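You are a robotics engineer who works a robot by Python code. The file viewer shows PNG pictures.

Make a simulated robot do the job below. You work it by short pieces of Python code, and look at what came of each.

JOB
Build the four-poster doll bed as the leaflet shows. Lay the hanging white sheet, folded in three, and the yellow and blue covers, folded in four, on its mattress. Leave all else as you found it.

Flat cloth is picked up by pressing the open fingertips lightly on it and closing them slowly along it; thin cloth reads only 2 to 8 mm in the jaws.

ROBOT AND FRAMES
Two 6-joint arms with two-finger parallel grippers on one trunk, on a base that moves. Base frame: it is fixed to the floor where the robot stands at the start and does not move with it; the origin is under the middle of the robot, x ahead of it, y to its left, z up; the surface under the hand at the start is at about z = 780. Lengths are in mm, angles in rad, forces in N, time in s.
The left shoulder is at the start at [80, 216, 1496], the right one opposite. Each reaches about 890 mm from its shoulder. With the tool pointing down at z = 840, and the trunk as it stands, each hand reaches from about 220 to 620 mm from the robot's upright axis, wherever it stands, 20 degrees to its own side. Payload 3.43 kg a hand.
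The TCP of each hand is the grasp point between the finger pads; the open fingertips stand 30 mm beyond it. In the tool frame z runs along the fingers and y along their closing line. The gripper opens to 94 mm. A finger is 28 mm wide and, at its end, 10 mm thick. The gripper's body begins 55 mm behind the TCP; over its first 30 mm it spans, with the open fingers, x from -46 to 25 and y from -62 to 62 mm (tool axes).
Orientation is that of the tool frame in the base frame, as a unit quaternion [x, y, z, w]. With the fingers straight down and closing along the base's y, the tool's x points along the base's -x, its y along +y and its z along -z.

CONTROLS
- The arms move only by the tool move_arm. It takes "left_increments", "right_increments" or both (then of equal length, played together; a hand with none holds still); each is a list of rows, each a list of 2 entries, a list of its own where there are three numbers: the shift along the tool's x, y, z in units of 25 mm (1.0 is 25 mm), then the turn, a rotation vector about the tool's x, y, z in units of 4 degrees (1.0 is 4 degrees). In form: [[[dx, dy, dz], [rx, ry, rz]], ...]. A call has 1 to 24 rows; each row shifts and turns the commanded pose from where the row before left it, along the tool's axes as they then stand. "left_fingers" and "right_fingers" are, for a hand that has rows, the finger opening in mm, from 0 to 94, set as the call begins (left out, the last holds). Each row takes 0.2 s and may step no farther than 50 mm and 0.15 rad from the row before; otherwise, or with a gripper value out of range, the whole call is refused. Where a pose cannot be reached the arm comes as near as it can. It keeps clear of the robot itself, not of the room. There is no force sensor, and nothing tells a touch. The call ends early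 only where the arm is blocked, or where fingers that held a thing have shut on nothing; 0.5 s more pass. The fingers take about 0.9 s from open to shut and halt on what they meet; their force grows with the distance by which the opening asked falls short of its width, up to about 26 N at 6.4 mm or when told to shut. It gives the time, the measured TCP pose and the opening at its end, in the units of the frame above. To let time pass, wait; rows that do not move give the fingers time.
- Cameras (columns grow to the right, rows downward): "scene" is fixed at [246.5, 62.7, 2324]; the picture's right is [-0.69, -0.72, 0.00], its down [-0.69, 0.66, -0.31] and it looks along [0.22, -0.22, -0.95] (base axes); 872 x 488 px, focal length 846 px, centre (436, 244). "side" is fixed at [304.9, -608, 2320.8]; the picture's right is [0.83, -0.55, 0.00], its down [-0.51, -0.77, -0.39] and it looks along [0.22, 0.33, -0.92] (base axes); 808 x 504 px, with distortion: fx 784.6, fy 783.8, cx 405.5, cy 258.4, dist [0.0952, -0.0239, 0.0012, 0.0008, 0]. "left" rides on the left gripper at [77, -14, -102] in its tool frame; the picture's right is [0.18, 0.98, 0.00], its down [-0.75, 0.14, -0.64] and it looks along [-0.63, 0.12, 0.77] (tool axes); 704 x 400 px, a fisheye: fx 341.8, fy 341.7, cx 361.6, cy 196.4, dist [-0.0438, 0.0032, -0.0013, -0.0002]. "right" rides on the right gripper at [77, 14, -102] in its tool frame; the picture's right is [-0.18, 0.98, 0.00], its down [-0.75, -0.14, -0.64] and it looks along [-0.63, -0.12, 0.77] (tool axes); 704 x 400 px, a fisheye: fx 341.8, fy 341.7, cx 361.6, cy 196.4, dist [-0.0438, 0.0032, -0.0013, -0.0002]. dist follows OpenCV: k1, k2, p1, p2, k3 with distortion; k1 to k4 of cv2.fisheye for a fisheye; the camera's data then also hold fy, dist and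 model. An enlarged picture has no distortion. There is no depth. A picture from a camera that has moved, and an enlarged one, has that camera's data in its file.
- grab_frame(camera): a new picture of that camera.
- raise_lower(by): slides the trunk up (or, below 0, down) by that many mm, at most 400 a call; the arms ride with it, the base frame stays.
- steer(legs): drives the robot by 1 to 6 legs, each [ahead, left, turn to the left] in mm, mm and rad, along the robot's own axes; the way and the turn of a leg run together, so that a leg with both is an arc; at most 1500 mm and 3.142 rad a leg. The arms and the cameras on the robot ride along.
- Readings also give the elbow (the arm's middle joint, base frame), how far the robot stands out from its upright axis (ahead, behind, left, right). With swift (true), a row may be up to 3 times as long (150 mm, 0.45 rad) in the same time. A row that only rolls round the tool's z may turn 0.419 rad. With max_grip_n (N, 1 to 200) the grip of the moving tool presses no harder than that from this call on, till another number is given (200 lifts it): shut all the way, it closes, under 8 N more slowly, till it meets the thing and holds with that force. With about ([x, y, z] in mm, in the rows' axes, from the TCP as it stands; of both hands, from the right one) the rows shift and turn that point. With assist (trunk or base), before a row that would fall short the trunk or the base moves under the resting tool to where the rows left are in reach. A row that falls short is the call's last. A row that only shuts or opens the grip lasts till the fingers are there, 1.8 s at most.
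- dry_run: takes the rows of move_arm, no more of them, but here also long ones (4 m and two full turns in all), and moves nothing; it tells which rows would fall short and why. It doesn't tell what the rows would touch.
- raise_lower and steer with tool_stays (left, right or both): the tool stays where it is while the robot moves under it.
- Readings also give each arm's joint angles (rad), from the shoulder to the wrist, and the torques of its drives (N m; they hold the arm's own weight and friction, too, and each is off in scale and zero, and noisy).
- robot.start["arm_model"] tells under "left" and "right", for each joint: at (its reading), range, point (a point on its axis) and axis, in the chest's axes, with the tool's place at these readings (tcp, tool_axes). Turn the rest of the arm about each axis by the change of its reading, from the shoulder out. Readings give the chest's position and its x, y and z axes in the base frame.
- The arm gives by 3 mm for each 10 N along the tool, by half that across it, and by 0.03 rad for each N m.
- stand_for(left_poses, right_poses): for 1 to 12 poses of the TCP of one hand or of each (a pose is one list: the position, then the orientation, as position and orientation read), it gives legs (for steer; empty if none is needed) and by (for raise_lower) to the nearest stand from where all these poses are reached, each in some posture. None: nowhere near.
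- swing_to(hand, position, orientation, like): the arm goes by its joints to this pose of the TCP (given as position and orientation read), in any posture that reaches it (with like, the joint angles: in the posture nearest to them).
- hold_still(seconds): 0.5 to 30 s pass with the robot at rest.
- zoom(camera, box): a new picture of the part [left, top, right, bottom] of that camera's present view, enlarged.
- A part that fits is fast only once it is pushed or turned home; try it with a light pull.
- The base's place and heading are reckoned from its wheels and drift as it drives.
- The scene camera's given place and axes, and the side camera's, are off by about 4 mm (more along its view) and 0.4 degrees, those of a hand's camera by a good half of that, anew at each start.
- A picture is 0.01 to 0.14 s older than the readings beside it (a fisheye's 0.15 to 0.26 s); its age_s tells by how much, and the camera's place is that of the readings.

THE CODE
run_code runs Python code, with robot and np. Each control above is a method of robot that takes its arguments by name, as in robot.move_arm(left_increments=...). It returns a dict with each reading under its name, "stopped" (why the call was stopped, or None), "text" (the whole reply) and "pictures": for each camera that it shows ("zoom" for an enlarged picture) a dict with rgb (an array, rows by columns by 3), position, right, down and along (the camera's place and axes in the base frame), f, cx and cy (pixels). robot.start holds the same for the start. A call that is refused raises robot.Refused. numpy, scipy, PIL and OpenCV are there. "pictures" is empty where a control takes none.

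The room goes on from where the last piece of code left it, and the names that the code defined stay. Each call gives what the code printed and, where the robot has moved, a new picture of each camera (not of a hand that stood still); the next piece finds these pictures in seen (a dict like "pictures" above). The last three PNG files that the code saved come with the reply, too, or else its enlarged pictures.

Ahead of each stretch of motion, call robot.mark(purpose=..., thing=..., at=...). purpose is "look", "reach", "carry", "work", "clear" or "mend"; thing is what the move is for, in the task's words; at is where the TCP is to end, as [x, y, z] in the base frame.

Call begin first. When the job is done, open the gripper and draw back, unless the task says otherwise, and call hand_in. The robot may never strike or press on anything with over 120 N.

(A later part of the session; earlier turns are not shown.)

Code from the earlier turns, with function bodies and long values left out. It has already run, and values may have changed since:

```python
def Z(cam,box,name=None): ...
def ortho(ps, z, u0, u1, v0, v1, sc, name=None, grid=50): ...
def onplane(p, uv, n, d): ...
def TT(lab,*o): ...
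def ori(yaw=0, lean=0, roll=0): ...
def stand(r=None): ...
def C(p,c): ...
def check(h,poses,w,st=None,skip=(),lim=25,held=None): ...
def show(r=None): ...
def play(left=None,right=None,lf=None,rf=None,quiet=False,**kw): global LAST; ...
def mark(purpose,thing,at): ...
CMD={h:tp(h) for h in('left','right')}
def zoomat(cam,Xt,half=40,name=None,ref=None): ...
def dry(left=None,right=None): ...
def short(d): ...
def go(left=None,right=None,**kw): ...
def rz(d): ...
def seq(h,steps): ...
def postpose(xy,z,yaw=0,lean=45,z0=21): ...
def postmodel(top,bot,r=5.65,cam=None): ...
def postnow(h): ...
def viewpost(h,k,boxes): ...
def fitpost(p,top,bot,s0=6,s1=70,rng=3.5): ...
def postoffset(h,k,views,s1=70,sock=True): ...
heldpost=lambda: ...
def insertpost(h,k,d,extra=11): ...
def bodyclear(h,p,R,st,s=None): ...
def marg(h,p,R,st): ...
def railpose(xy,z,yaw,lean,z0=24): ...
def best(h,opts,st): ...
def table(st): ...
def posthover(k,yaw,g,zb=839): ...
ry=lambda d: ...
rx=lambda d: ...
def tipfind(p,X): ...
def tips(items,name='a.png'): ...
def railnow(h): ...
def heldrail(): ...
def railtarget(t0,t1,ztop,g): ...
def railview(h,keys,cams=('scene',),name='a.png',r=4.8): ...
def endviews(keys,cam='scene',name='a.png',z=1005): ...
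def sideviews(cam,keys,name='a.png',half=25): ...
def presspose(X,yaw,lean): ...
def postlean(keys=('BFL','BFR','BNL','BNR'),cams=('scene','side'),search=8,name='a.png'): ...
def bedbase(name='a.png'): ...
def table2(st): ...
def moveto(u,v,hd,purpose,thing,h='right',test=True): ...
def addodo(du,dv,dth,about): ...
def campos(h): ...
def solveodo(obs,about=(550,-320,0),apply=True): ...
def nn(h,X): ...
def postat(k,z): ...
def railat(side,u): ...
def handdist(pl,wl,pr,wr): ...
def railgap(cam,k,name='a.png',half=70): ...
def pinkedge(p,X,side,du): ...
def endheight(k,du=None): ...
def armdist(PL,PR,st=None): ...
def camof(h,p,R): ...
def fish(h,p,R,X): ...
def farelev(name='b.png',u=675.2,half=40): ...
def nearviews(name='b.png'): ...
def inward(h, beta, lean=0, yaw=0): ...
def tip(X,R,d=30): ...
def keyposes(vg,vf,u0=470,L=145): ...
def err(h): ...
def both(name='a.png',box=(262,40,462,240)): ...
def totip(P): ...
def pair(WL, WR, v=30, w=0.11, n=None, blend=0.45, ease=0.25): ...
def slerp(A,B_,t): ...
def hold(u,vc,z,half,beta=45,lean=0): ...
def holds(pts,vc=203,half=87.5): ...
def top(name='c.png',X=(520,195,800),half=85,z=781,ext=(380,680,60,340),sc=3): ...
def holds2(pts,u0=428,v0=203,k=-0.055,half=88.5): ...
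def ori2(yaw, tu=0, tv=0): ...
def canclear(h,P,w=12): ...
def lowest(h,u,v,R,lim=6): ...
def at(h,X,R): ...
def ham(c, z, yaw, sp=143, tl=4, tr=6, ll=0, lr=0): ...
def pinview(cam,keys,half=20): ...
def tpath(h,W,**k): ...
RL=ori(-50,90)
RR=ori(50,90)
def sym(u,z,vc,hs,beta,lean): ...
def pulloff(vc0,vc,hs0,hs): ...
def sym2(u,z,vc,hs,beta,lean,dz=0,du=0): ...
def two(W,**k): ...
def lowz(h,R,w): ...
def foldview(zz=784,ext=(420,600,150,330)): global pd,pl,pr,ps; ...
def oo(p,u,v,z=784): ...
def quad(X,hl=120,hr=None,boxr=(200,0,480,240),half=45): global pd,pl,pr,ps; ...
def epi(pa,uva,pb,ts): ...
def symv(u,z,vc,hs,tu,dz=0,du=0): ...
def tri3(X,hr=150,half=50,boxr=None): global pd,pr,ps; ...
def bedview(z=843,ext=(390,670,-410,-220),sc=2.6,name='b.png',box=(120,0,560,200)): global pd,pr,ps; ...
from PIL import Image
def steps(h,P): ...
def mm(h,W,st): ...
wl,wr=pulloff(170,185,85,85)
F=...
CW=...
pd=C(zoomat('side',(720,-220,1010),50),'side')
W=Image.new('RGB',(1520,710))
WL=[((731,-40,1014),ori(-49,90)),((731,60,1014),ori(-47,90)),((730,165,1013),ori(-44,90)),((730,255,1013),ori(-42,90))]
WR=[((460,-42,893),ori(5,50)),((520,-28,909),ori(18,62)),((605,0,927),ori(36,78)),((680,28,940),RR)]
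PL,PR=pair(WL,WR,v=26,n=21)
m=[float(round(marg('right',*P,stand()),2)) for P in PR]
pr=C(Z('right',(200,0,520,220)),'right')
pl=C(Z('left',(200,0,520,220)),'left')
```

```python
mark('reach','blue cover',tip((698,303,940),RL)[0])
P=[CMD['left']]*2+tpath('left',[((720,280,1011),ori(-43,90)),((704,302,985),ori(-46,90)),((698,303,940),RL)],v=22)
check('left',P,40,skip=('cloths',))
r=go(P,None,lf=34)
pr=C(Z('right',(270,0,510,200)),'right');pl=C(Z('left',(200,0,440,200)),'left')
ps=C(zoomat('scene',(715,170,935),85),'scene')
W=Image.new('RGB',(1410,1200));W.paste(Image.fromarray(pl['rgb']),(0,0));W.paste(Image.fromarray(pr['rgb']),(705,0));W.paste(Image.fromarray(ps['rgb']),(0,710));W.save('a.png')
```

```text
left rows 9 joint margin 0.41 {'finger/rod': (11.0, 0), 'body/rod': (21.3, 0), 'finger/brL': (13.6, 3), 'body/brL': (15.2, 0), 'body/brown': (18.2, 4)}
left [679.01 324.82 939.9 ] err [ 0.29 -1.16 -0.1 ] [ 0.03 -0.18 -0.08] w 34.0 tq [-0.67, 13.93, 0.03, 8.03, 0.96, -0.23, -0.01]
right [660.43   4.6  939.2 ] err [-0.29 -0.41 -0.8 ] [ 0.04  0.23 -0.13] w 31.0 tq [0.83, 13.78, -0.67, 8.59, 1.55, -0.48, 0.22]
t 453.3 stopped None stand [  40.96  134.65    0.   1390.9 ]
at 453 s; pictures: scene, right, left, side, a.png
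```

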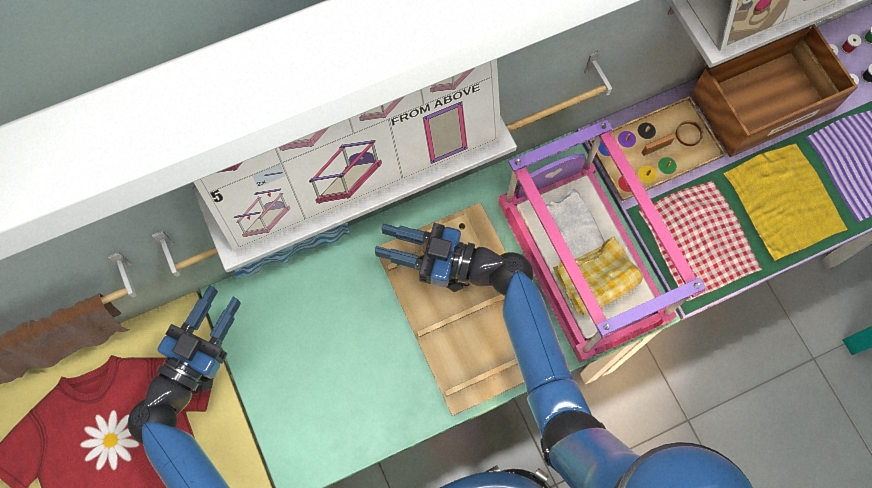

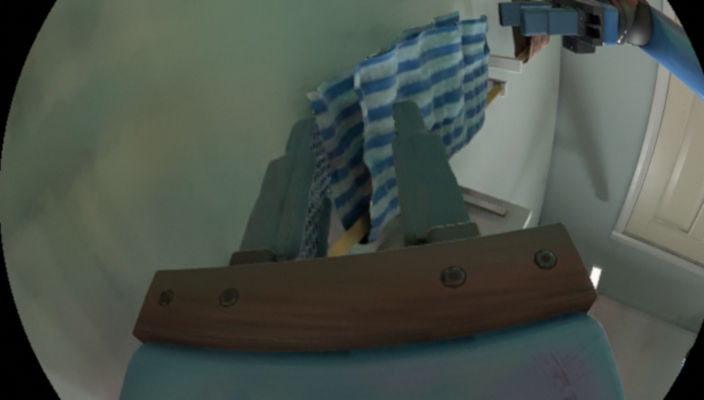

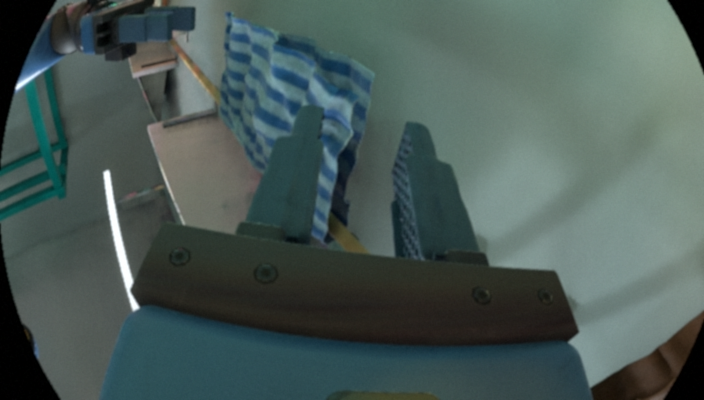

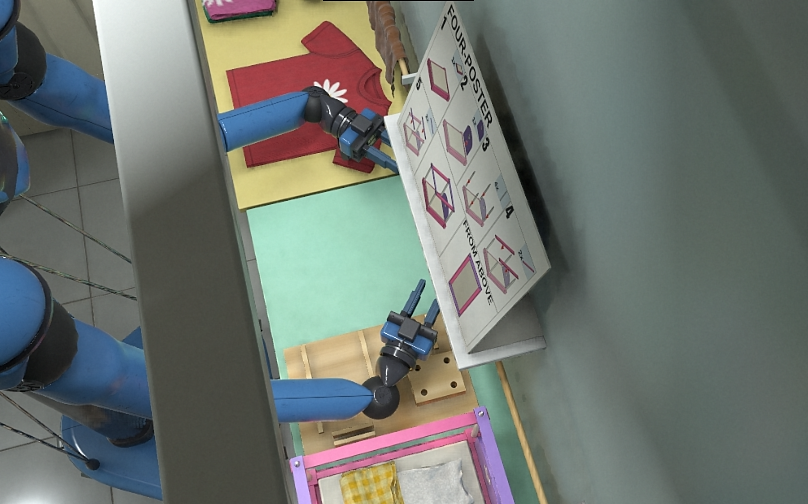

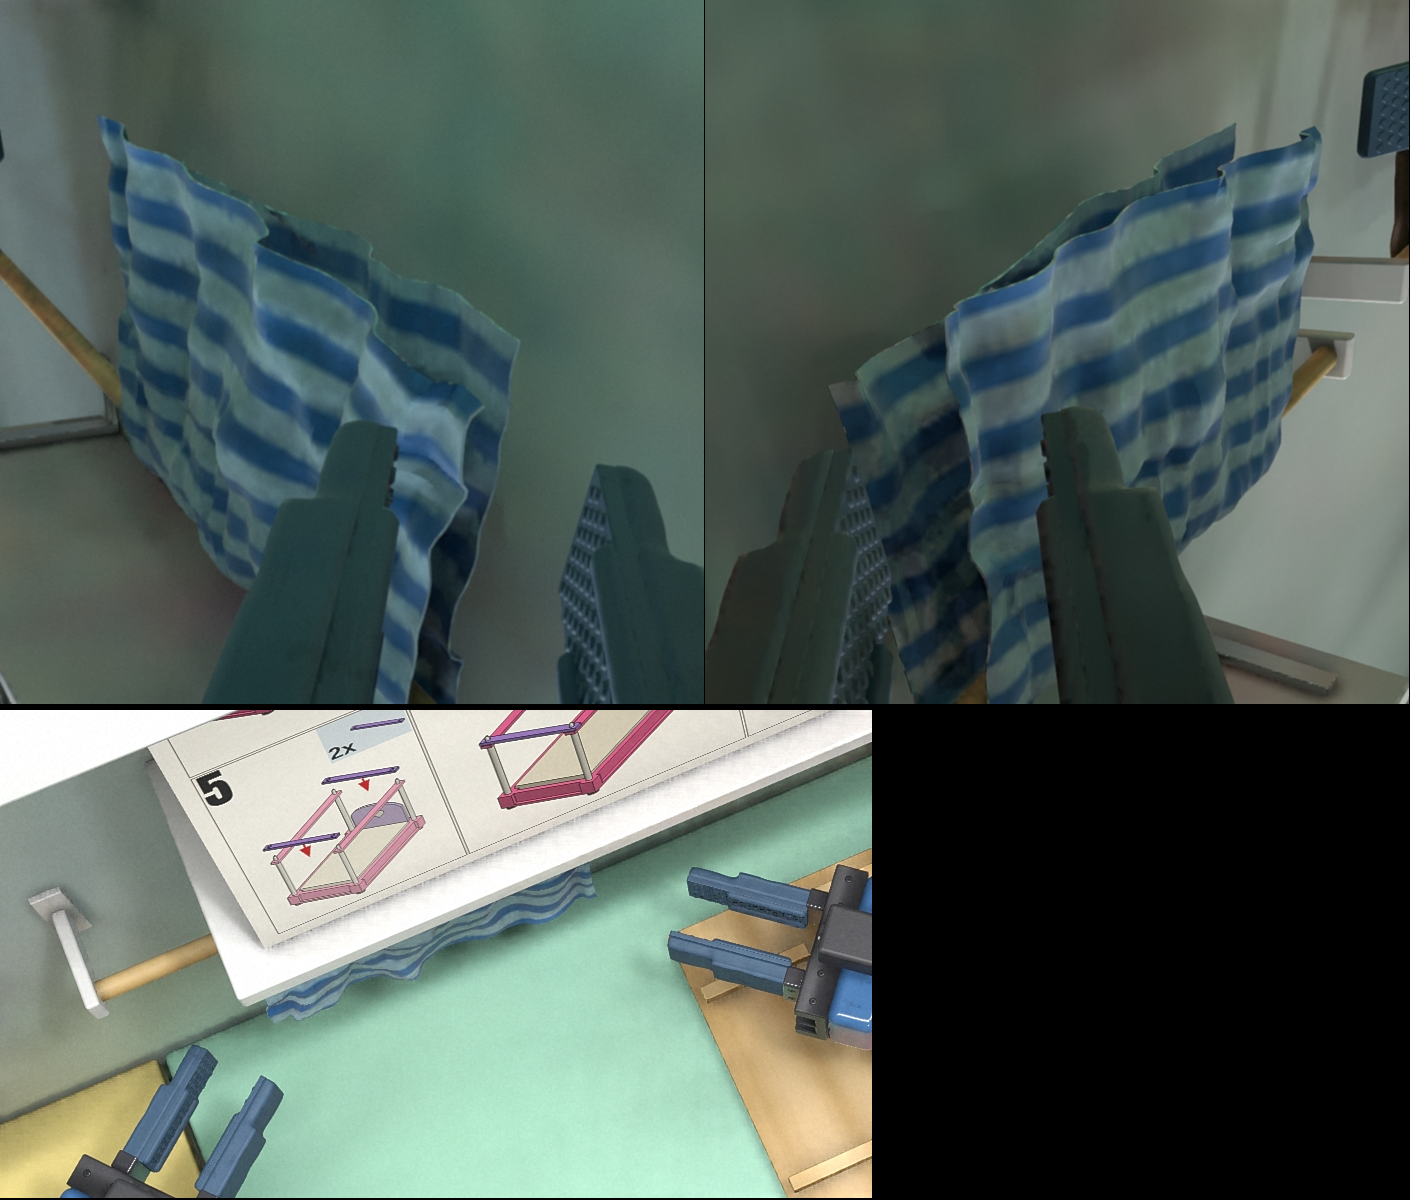

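```python
cFL=TT('FL',(pl,(484,408)),(pr,(608,127)),(ps,(268,310)))
TT('FL lr',(pl,(484,408)),(pr,(608,127)))
TT('FL ls',(pl,(484,408)),(ps,(268,310)))
cBL=TT('BL',(pl,(520,340)),(pr,(530,123)))
cFR=TT('FR',(pl,(101,115)),(pr,(241,315)),(ps,(596,187)))
TT('FR b',(pl,(101,115)),(pr,(255,300)),(ps,(596,187)))
TT('FR lr',(pl,(101,115)),(pr,(241,315)))
TT('mid',(pl,(260,243)),(pr,(415,210)))
TT('kinkL',(pl,(374,308)),(pr,(518,175)))
print('BR',onplane(pr,(125,385),[0,1,0],cFR[1]),onplane(pr,(152,375),[0,1,0],cFR[1]+15))
for uv in[(241,315),(243,360),(265,410),(268,480),(283,590)]: print(uv,onplane(pr,uv,[0,1,0],cFR[1]))
for uv in[(484,408),(468,430),(467,490),(432,550)]: print(uv,onplane(pl,uv,[0,1,0],cFL[1]))
for uv in[(520,340),(510,400),(495,490),(475,560)]: print(uv,onplane(pl,uv,[0,1,0],cBL[1]))
```

```text
FL [719.58 275.44 934.51] [ 3.3  0.4  2.9 -0.4  1.1 -1.1]
FL lr [719.92 274.25 934.66] [ 1.  -1.6  0.5  1. ]
FL ls [718.87 275.86 934.43] [2.1 1.3 0.9 0.3]
BL [742.21 258.63 928.25] [ 0.  -0.1  0.   0. ]
FR [715.33  68.73 923.77] [-5.1 -3.3  2.5  0.  -1.6 -2.7]
FR b [714.55  70.43 922.73] [-6.  -5.9 -4.8  7.6 -3.5  0.1]
FR lr [716.72  69.45 924.3 ] [ 0.2 -0.6  0.4  0.8]
mid [728.11 161.71 932.81] [  5.6 -13.4   6.5  13.1]
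kinkL [727.34 219.59 934.75] [-1.2  2.3 -0.8 -1.8]
BR [[765.12  68.73 946.12]] [[771.59  83.73 950.54]]
(241, 315) [[716.09  68.73 923.81]]
(243, 360) [[718.31  68.73 934.23]]
(265, 410) [[714.46  68.73 945.97]]
(268, 480) [[718.2   68.73 965.56]]
(283, 590) [[ 721.2    68.73 1001.77]]
(484, 408) [[718.58 275.44 934.29]]
(468, 430) [[715.16 275.44 938.83]]
(467, 490) [[718.24 275.44 954.2 ]]
(432, 550) [[710.76 275.44 968.66]]
(520, 340) [[742.21 258.63 928.27]]
(510, 400) [[743.15 258.63 943.39]]
(495, 490) [[744.77 258.63 969.35]]
(475, 560) [[742.85 258.63 991.9 ]]
at 453 s; pictures: none, as the robot has not moved
```

```python
ps2=C(zoomat('scene',(715,172,930),48),'scene')
o1=ortho([ps2],934,670,750,40,300,5,None,10);o2=ortho([ps2],925,670,750,40,300,5,None,10)
Image.fromarray(np.vstack([o1,o2])).save('a.png')
```

```text
at 453 s; pictures: a.png
```

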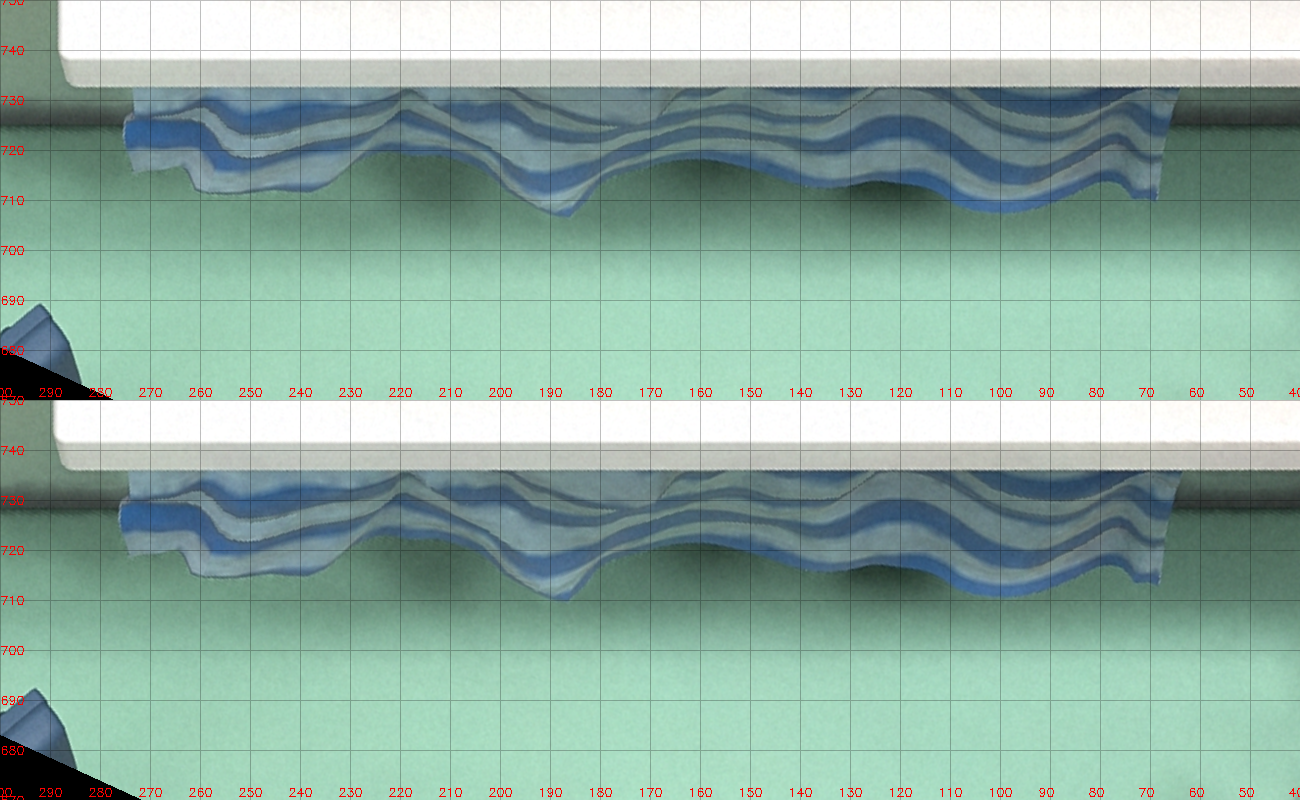

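```python
WL=[((714,287,943),RL),((717,275,943.5),RL),((717,253,943.5),RL)]
WR=[((711,52,934),RR),((717,66,933),RR),((717,91,933),RR)]
PL,PR=pair(WL,WR,v=14)
print(len(PL));check('left',PL,34,skip=('cloths',));check('right',PR,31,skip=('cloths',))
mark('reach','blue cover',PR[-1][0])
r=go(PL,PR,quiet=True)
a=Z('left',(242,0,482,200));b=Z('right',(242,0,482,200));Image.fromarray(np.hstack([a['rgb'],b['rgb']])).save('a.png');show()
```

```text
8
left rows 8 joint margin 0.37 {'body/brown': (11.5, 2)}
right rows 8 joint margin 0.38 {'cam/block': (15.9, 2)}
left [697.37 274.44 943.3 ] err [-0.35 -1.54 -0.2 ] [ 0.03 -0.18 -0.08] w 34.0 tq [-0.39, 14.35, -0.26, 8.19, 0.88, -0.27, 0.0]
right [697.54  67.88 932.1 ] err [-0.18 -0.14 -0.9 ] [ 0.09  0.16 -0.11] w 31.0 tq [0.88, 16.21, -0.75, 8.44, 1.29, -0.67, 0.23]
t 455.3 stopped None stand [  41.    134.55    0.   1390.9 ]
at 456 s; pictures: scene, right, left, side, a.png
```

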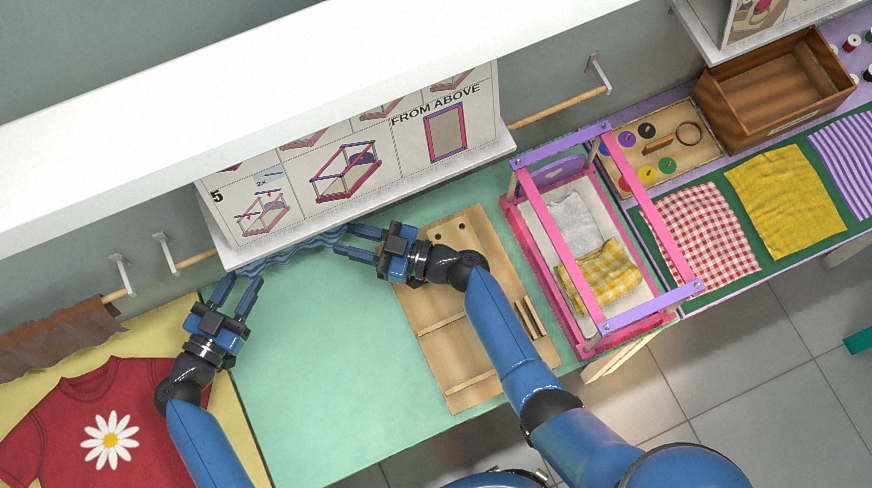

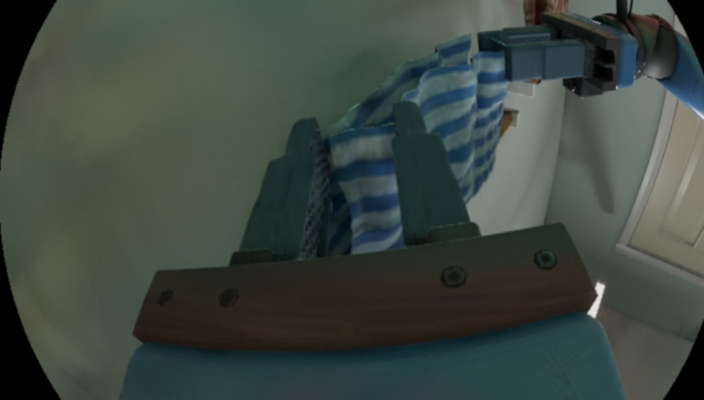

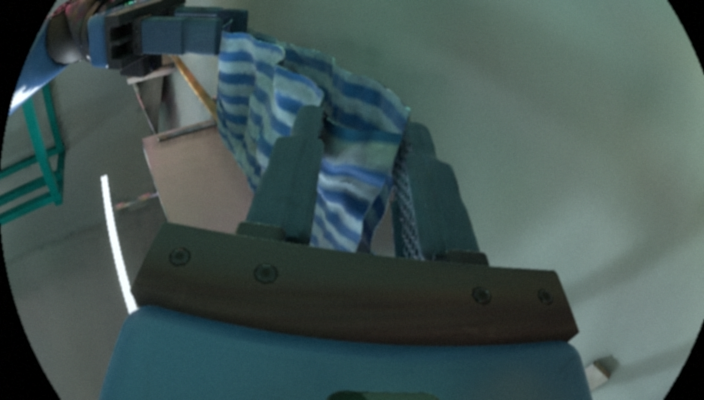

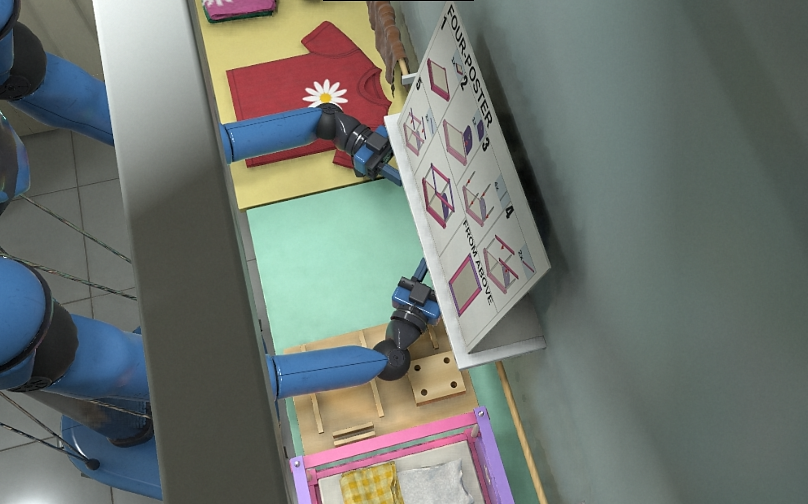

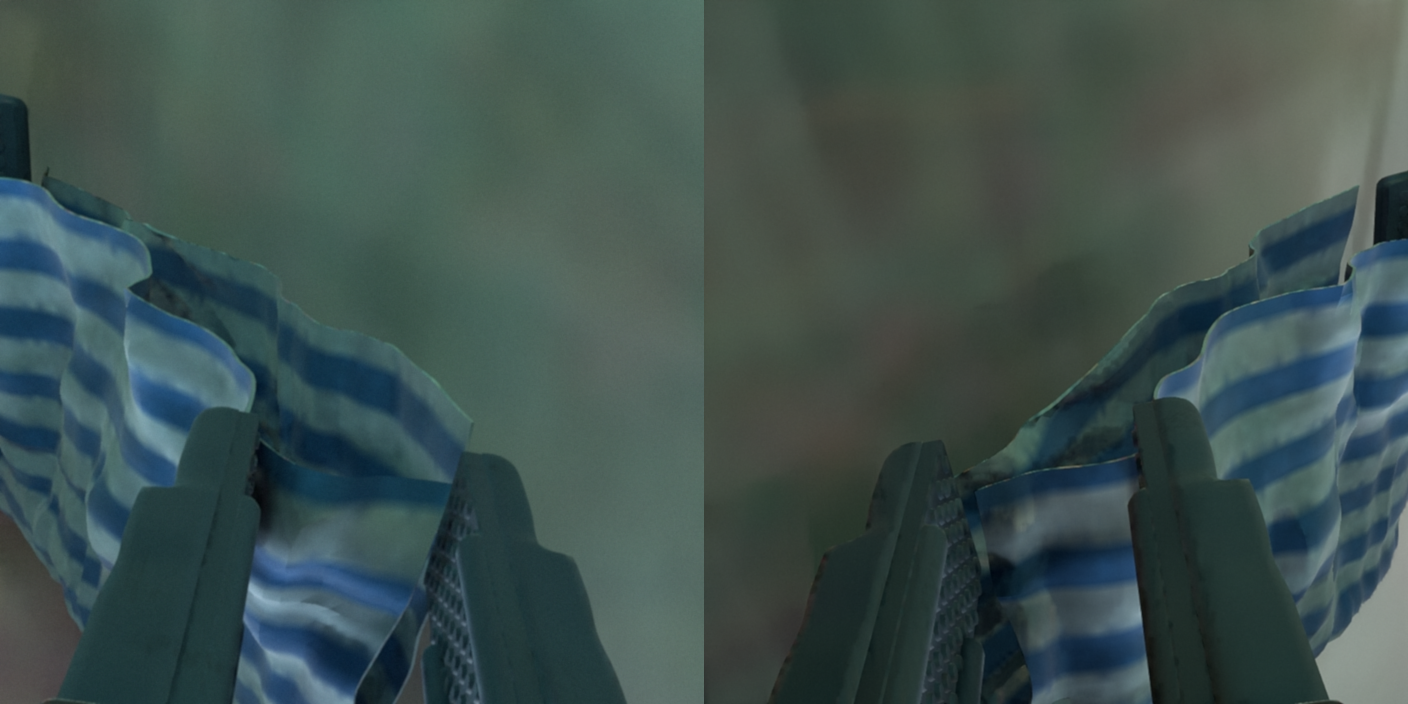

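```python
r=play([CMD['left']],[CMD['right']],lf=0,rf=0)
a=Z('left',(242,0,482,200));b=Z('right',(242,0,482,200));Image.fromarray(np.hstack([a['rgb'],b['rgb']])).save('a.png')
WL,WR=pulloff(172,183,81,83)
PL,PR=pair(WL,WR,v=26)
print(len(PL),min(armdist(PL,PR)));check('left',PL,3,skip=('cloths',));check('right',PR,3,skip=('cloths',))
print([float(round(marg('left',*P,stand()),2)) for P in PL]);print(short(dry(PL,PR)))
```

```text
left [697.69 274.76 943.9 ] err [-0.03 -1.22  0.4 ] [ 0.03 -0.18 -0.08] w 8.4 tq [-1.12, 14.02, -0.44, 8.25, 0.93, -0.25, 0.02]
right [697.6   68.01 932.2 ] err [-0.12 -0.01 -0.8 ] [ 0.09  0.16 -0.11] w 2.1 tq [0.92, 16.09, -0.83, 8.78, 1.37, -0.64, 0.22]
t 456.2 stopped None stand [  41.    134.55    0.   1390.9 ]
15 130
left rows 15 joint margin 0.06 {}
right rows 15 joint margin 0.18 {}
[0.52, 0.62, 0.55, 0.48, 0.43, 0.39, 0.37, 0.35, 0.34, 0.31, 0.22, 0.15, 0.11, 0.08, 0.06]
every row is in reach
at 456 s; pictures: scene, right, left, side, a.png
```

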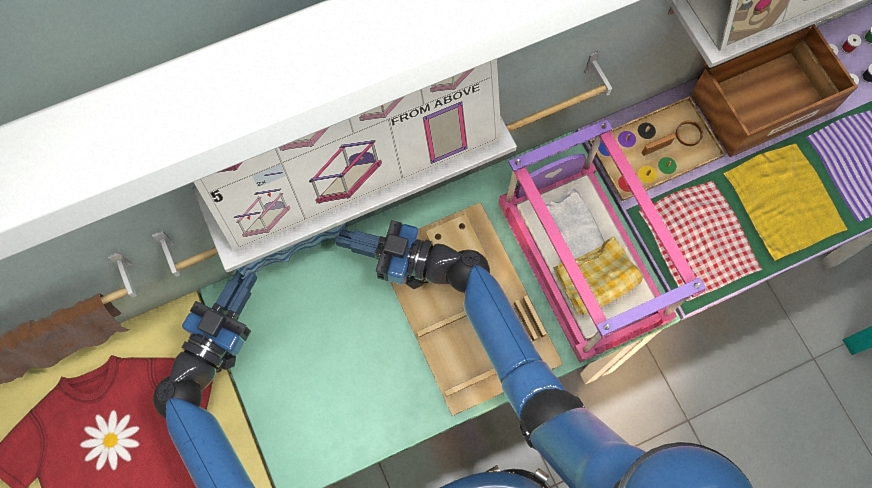

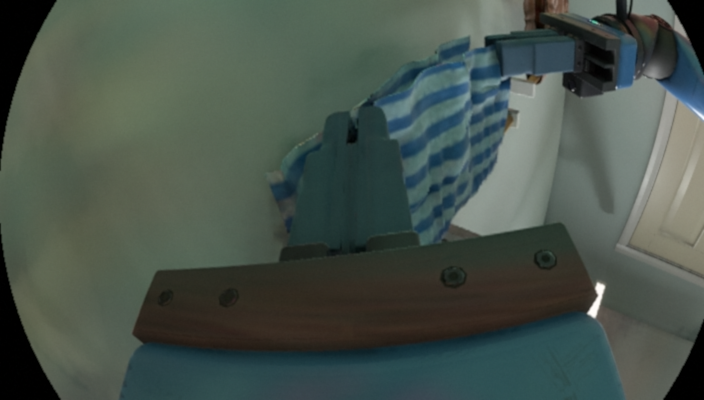

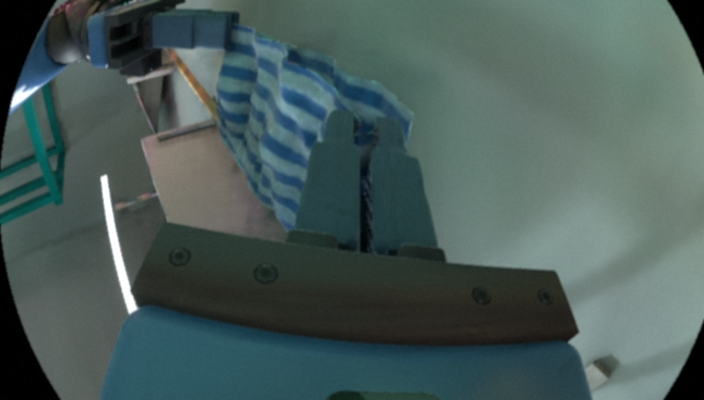

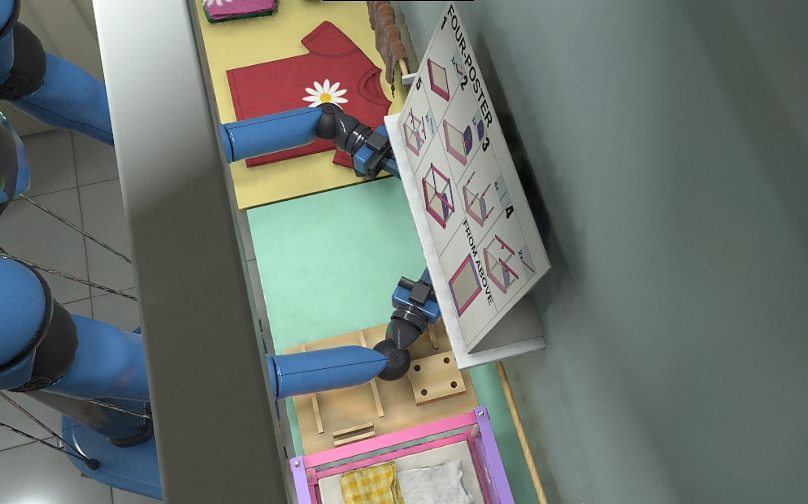

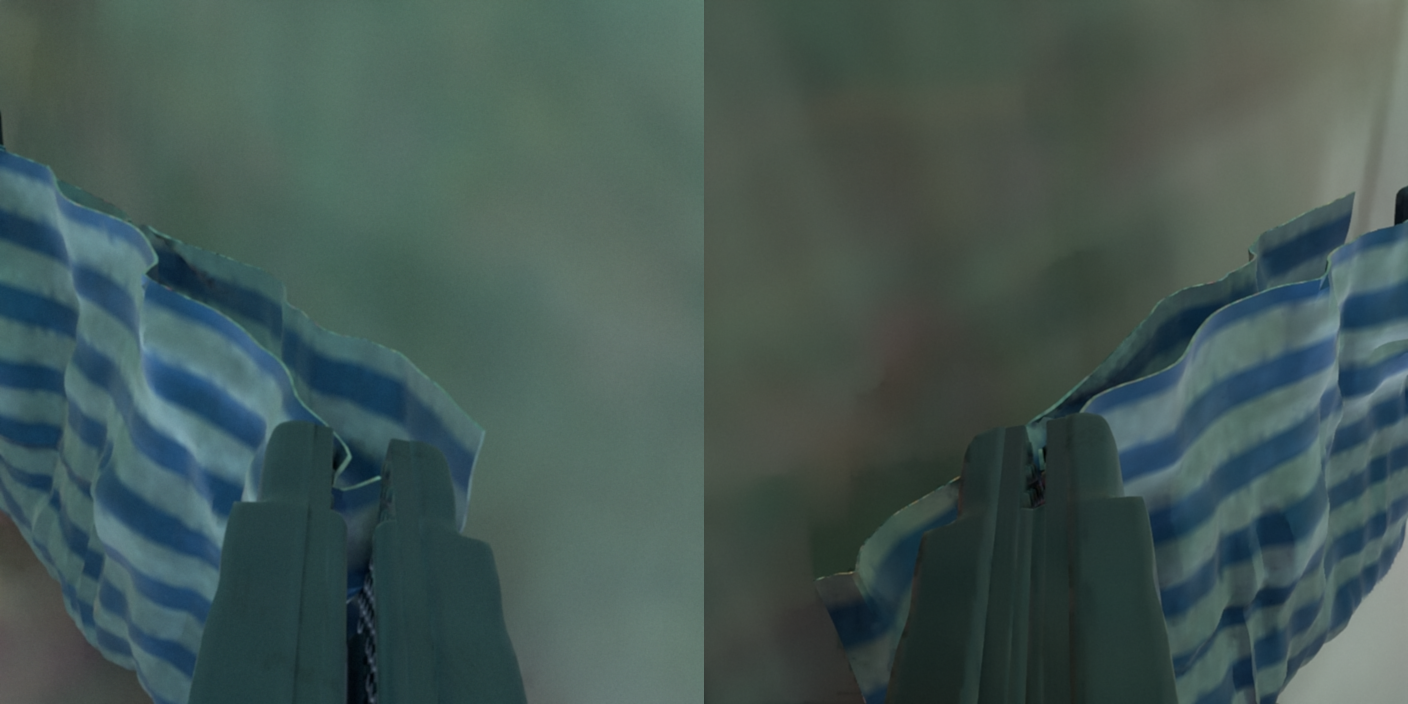

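```python
a=robot.zoom(camera='left',box=[310,90,430,210]);print(a['text'][:300])
b=zoomat('scene',(717,262,945),16);c=zoomat('right',(717,255,945),28)
W=Image.new('RGB',(1410,1200));W.paste(Image.fromarray(a['pictures']['zoom']['rgb']),(0,0));W.paste(Image.fromarray(c['rgb']),(705,0));W.paste(Image.fromarray(b['rgb']),(0,710));W.save('a.png')
```

```text
5.57 times; it has an f, cx and cy of its own
at 456 s; pictures: a.png
```

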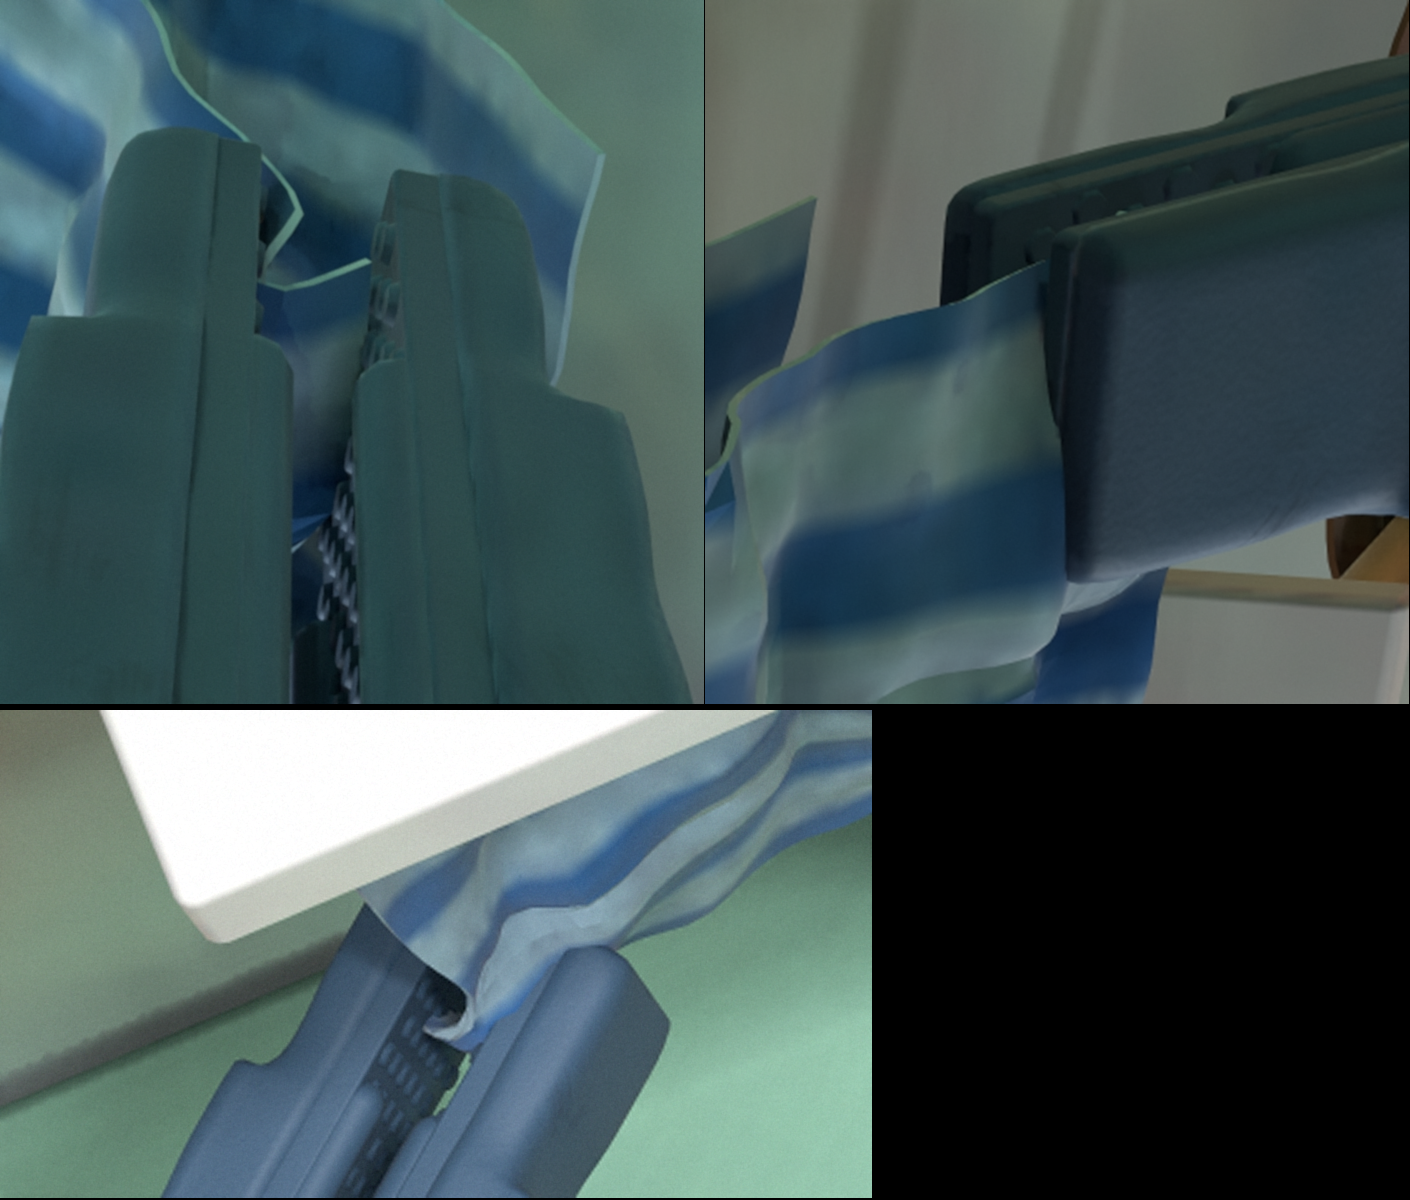

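```python
R2=ori(-62,90)
P=[CMD['left']]*2+tpath('left',[((716,254,943.5),R2)],v=10,w=0.08)
check('left',P,30,skip=('cloths',));print(marg('left',*P[-1],stand()))
mark('mend','blue cover',P[-1][0])
r=go(P,None,lf=32)
a=robot.zoom(camera='left',box=[290,60,450,220])
b=zoomat('scene',(717,262,945),20);c=zoomat('right',(717,255,945),28)
W=Image.new('RGB',(1410,1200));W.paste(Image.fromarray(a['pictures']['zoom']['rgb']),(0,0));W.paste(Image.fromarray(c['rgb']),(705,0));W.paste(Image.fromarray(b['rgb']),(0,710));W.save('a.png')
```

```text
left rows 6 joint margin 0.06 {'body/brown': (5.0, 5), 'wrist/brown': (15.4, 5)}
0.11322614470166054
left [702.17 279.32 944.4 ] err [ 0.25 -1.17  0.9 ] [0.06 0.15 0.05] w 32.5 tq [-0.95, 16.09, 0.09, 7.78, 0.91, -0.3, 0.1]
right [697.66  68.14 932.1 ] err [-0.05  0.12 -0.9 ] [ 0.09  0.16 -0.11] w 2.1 tq [0.82, 16.25, -0.75, 8.39, 1.37, -0.7, 0.21]
t 458.4 stopped None stand [  41.15  134.71    0.   1390.9 ]
at 458 s; pictures: scene, left, side, a.png
```

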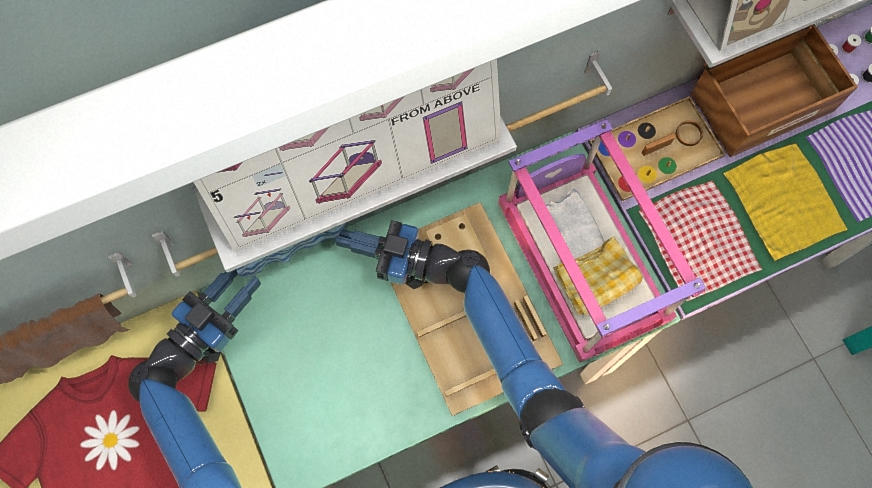

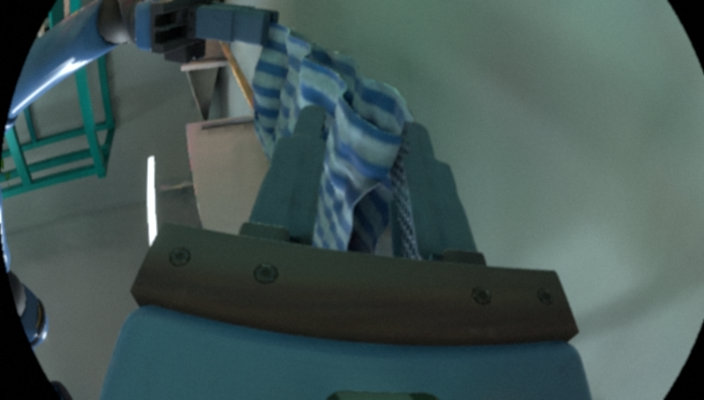

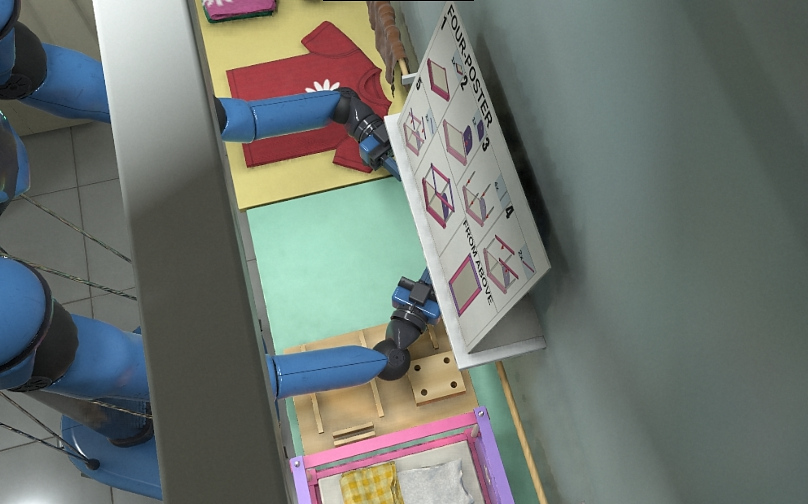

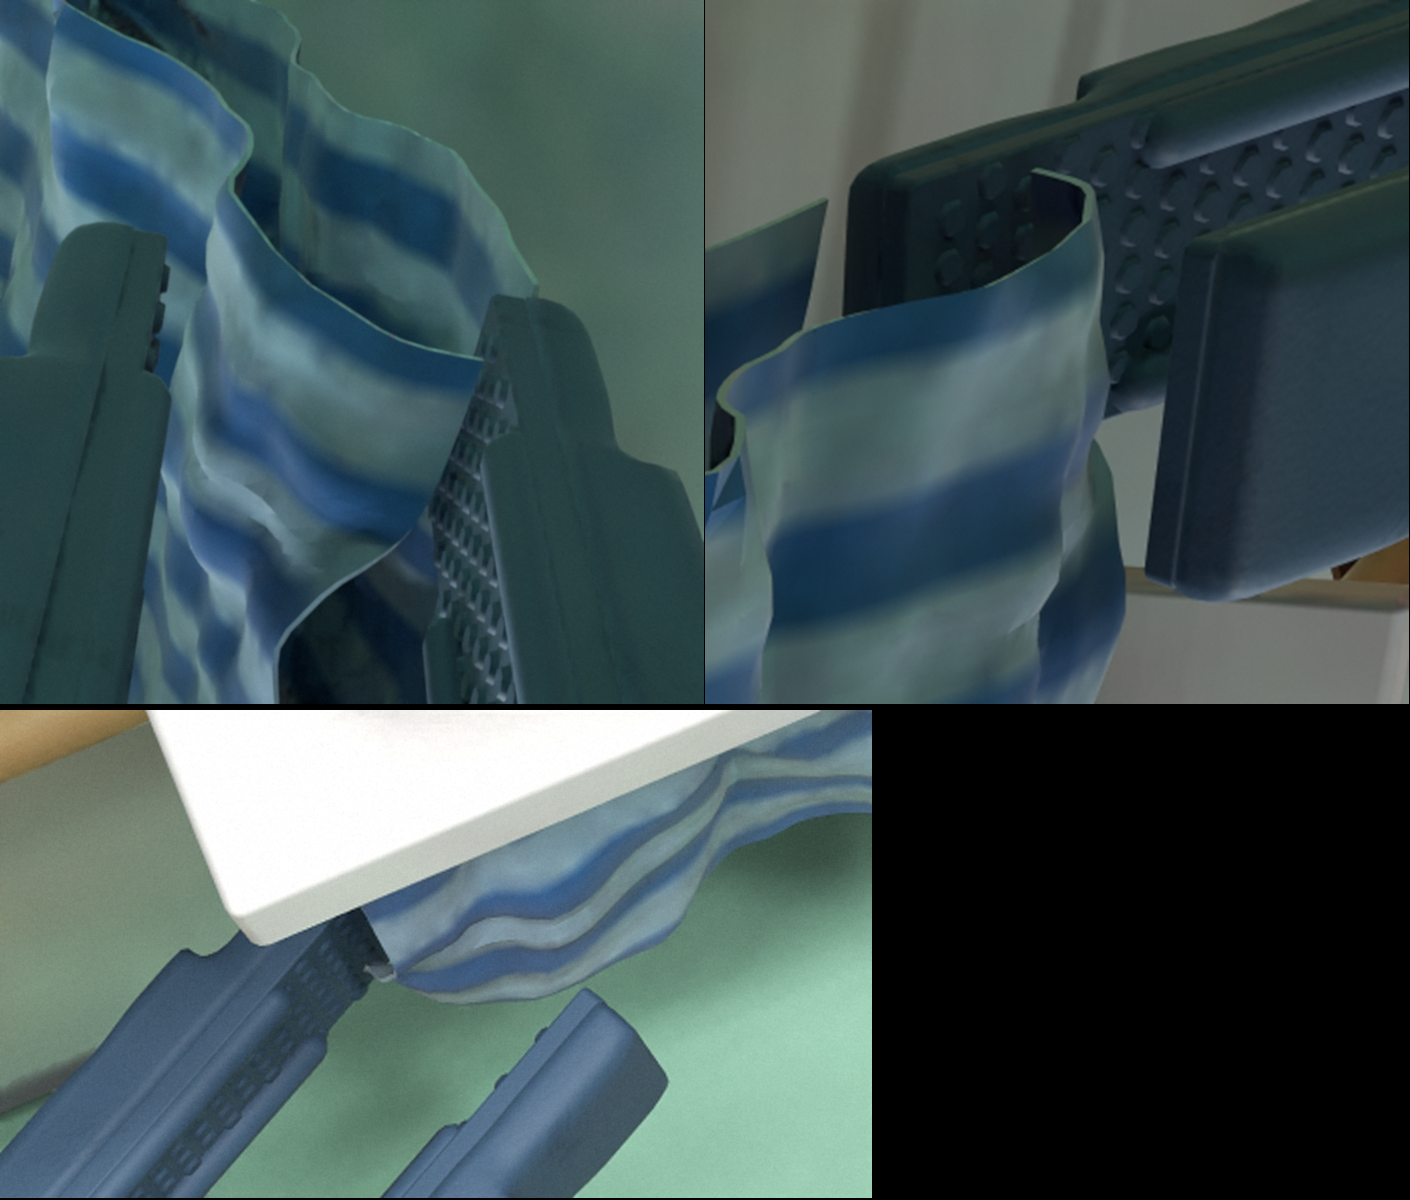

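```python
TT('corner',(C(a['pictures']['zoom'],'left'),(482,358)),(c if False else C(c,'right'),(328,170)))
P=tpath('left',[((718,257,943.5),R2)],n=2)
r=go(P,None,lf=43,quiet=True)
a=robot.zoom(camera='left',box=[290,60,450,220])
b=zoomat('scene',(717,262,945),20);c=zoomat('right',(717,255,945),28)
W=Image.new('RGB',(1410,1200));W.paste(Image.fromarray(a['pictures']['zoom']['rgb']),(0,0));W.paste(Image.fromarray(c['rgb']),(705,0));W.paste(Image.fromarray(b['rgb']),(0,710));W.save('a.png');show()
```

```text
corner [724.32 270.44 931.76] [ 2.6 -2.8  2.1  3.3]
left [703.87 282.42 943.9 ] err [-0.04 -1.07  0.4 ] [0.06 0.15 0.05] w 43.3 tq [-1.06, 16.46, -0.36, 7.63, 0.95, -0.31, 0.02]
right [697.5   67.98 932.3 ] err [-0.21 -0.04 -0.7 ] [ 0.09  0.16 -0.11] w 2.1 tq [0.75, 15.84, -0.76, 8.52, 1.38, -0.66, 0.22]
t 459.4 stopped None stand [  40.9   134.52    0.   1390.9 ]
at 459 s; pictures: scene, left, side, a.png
```

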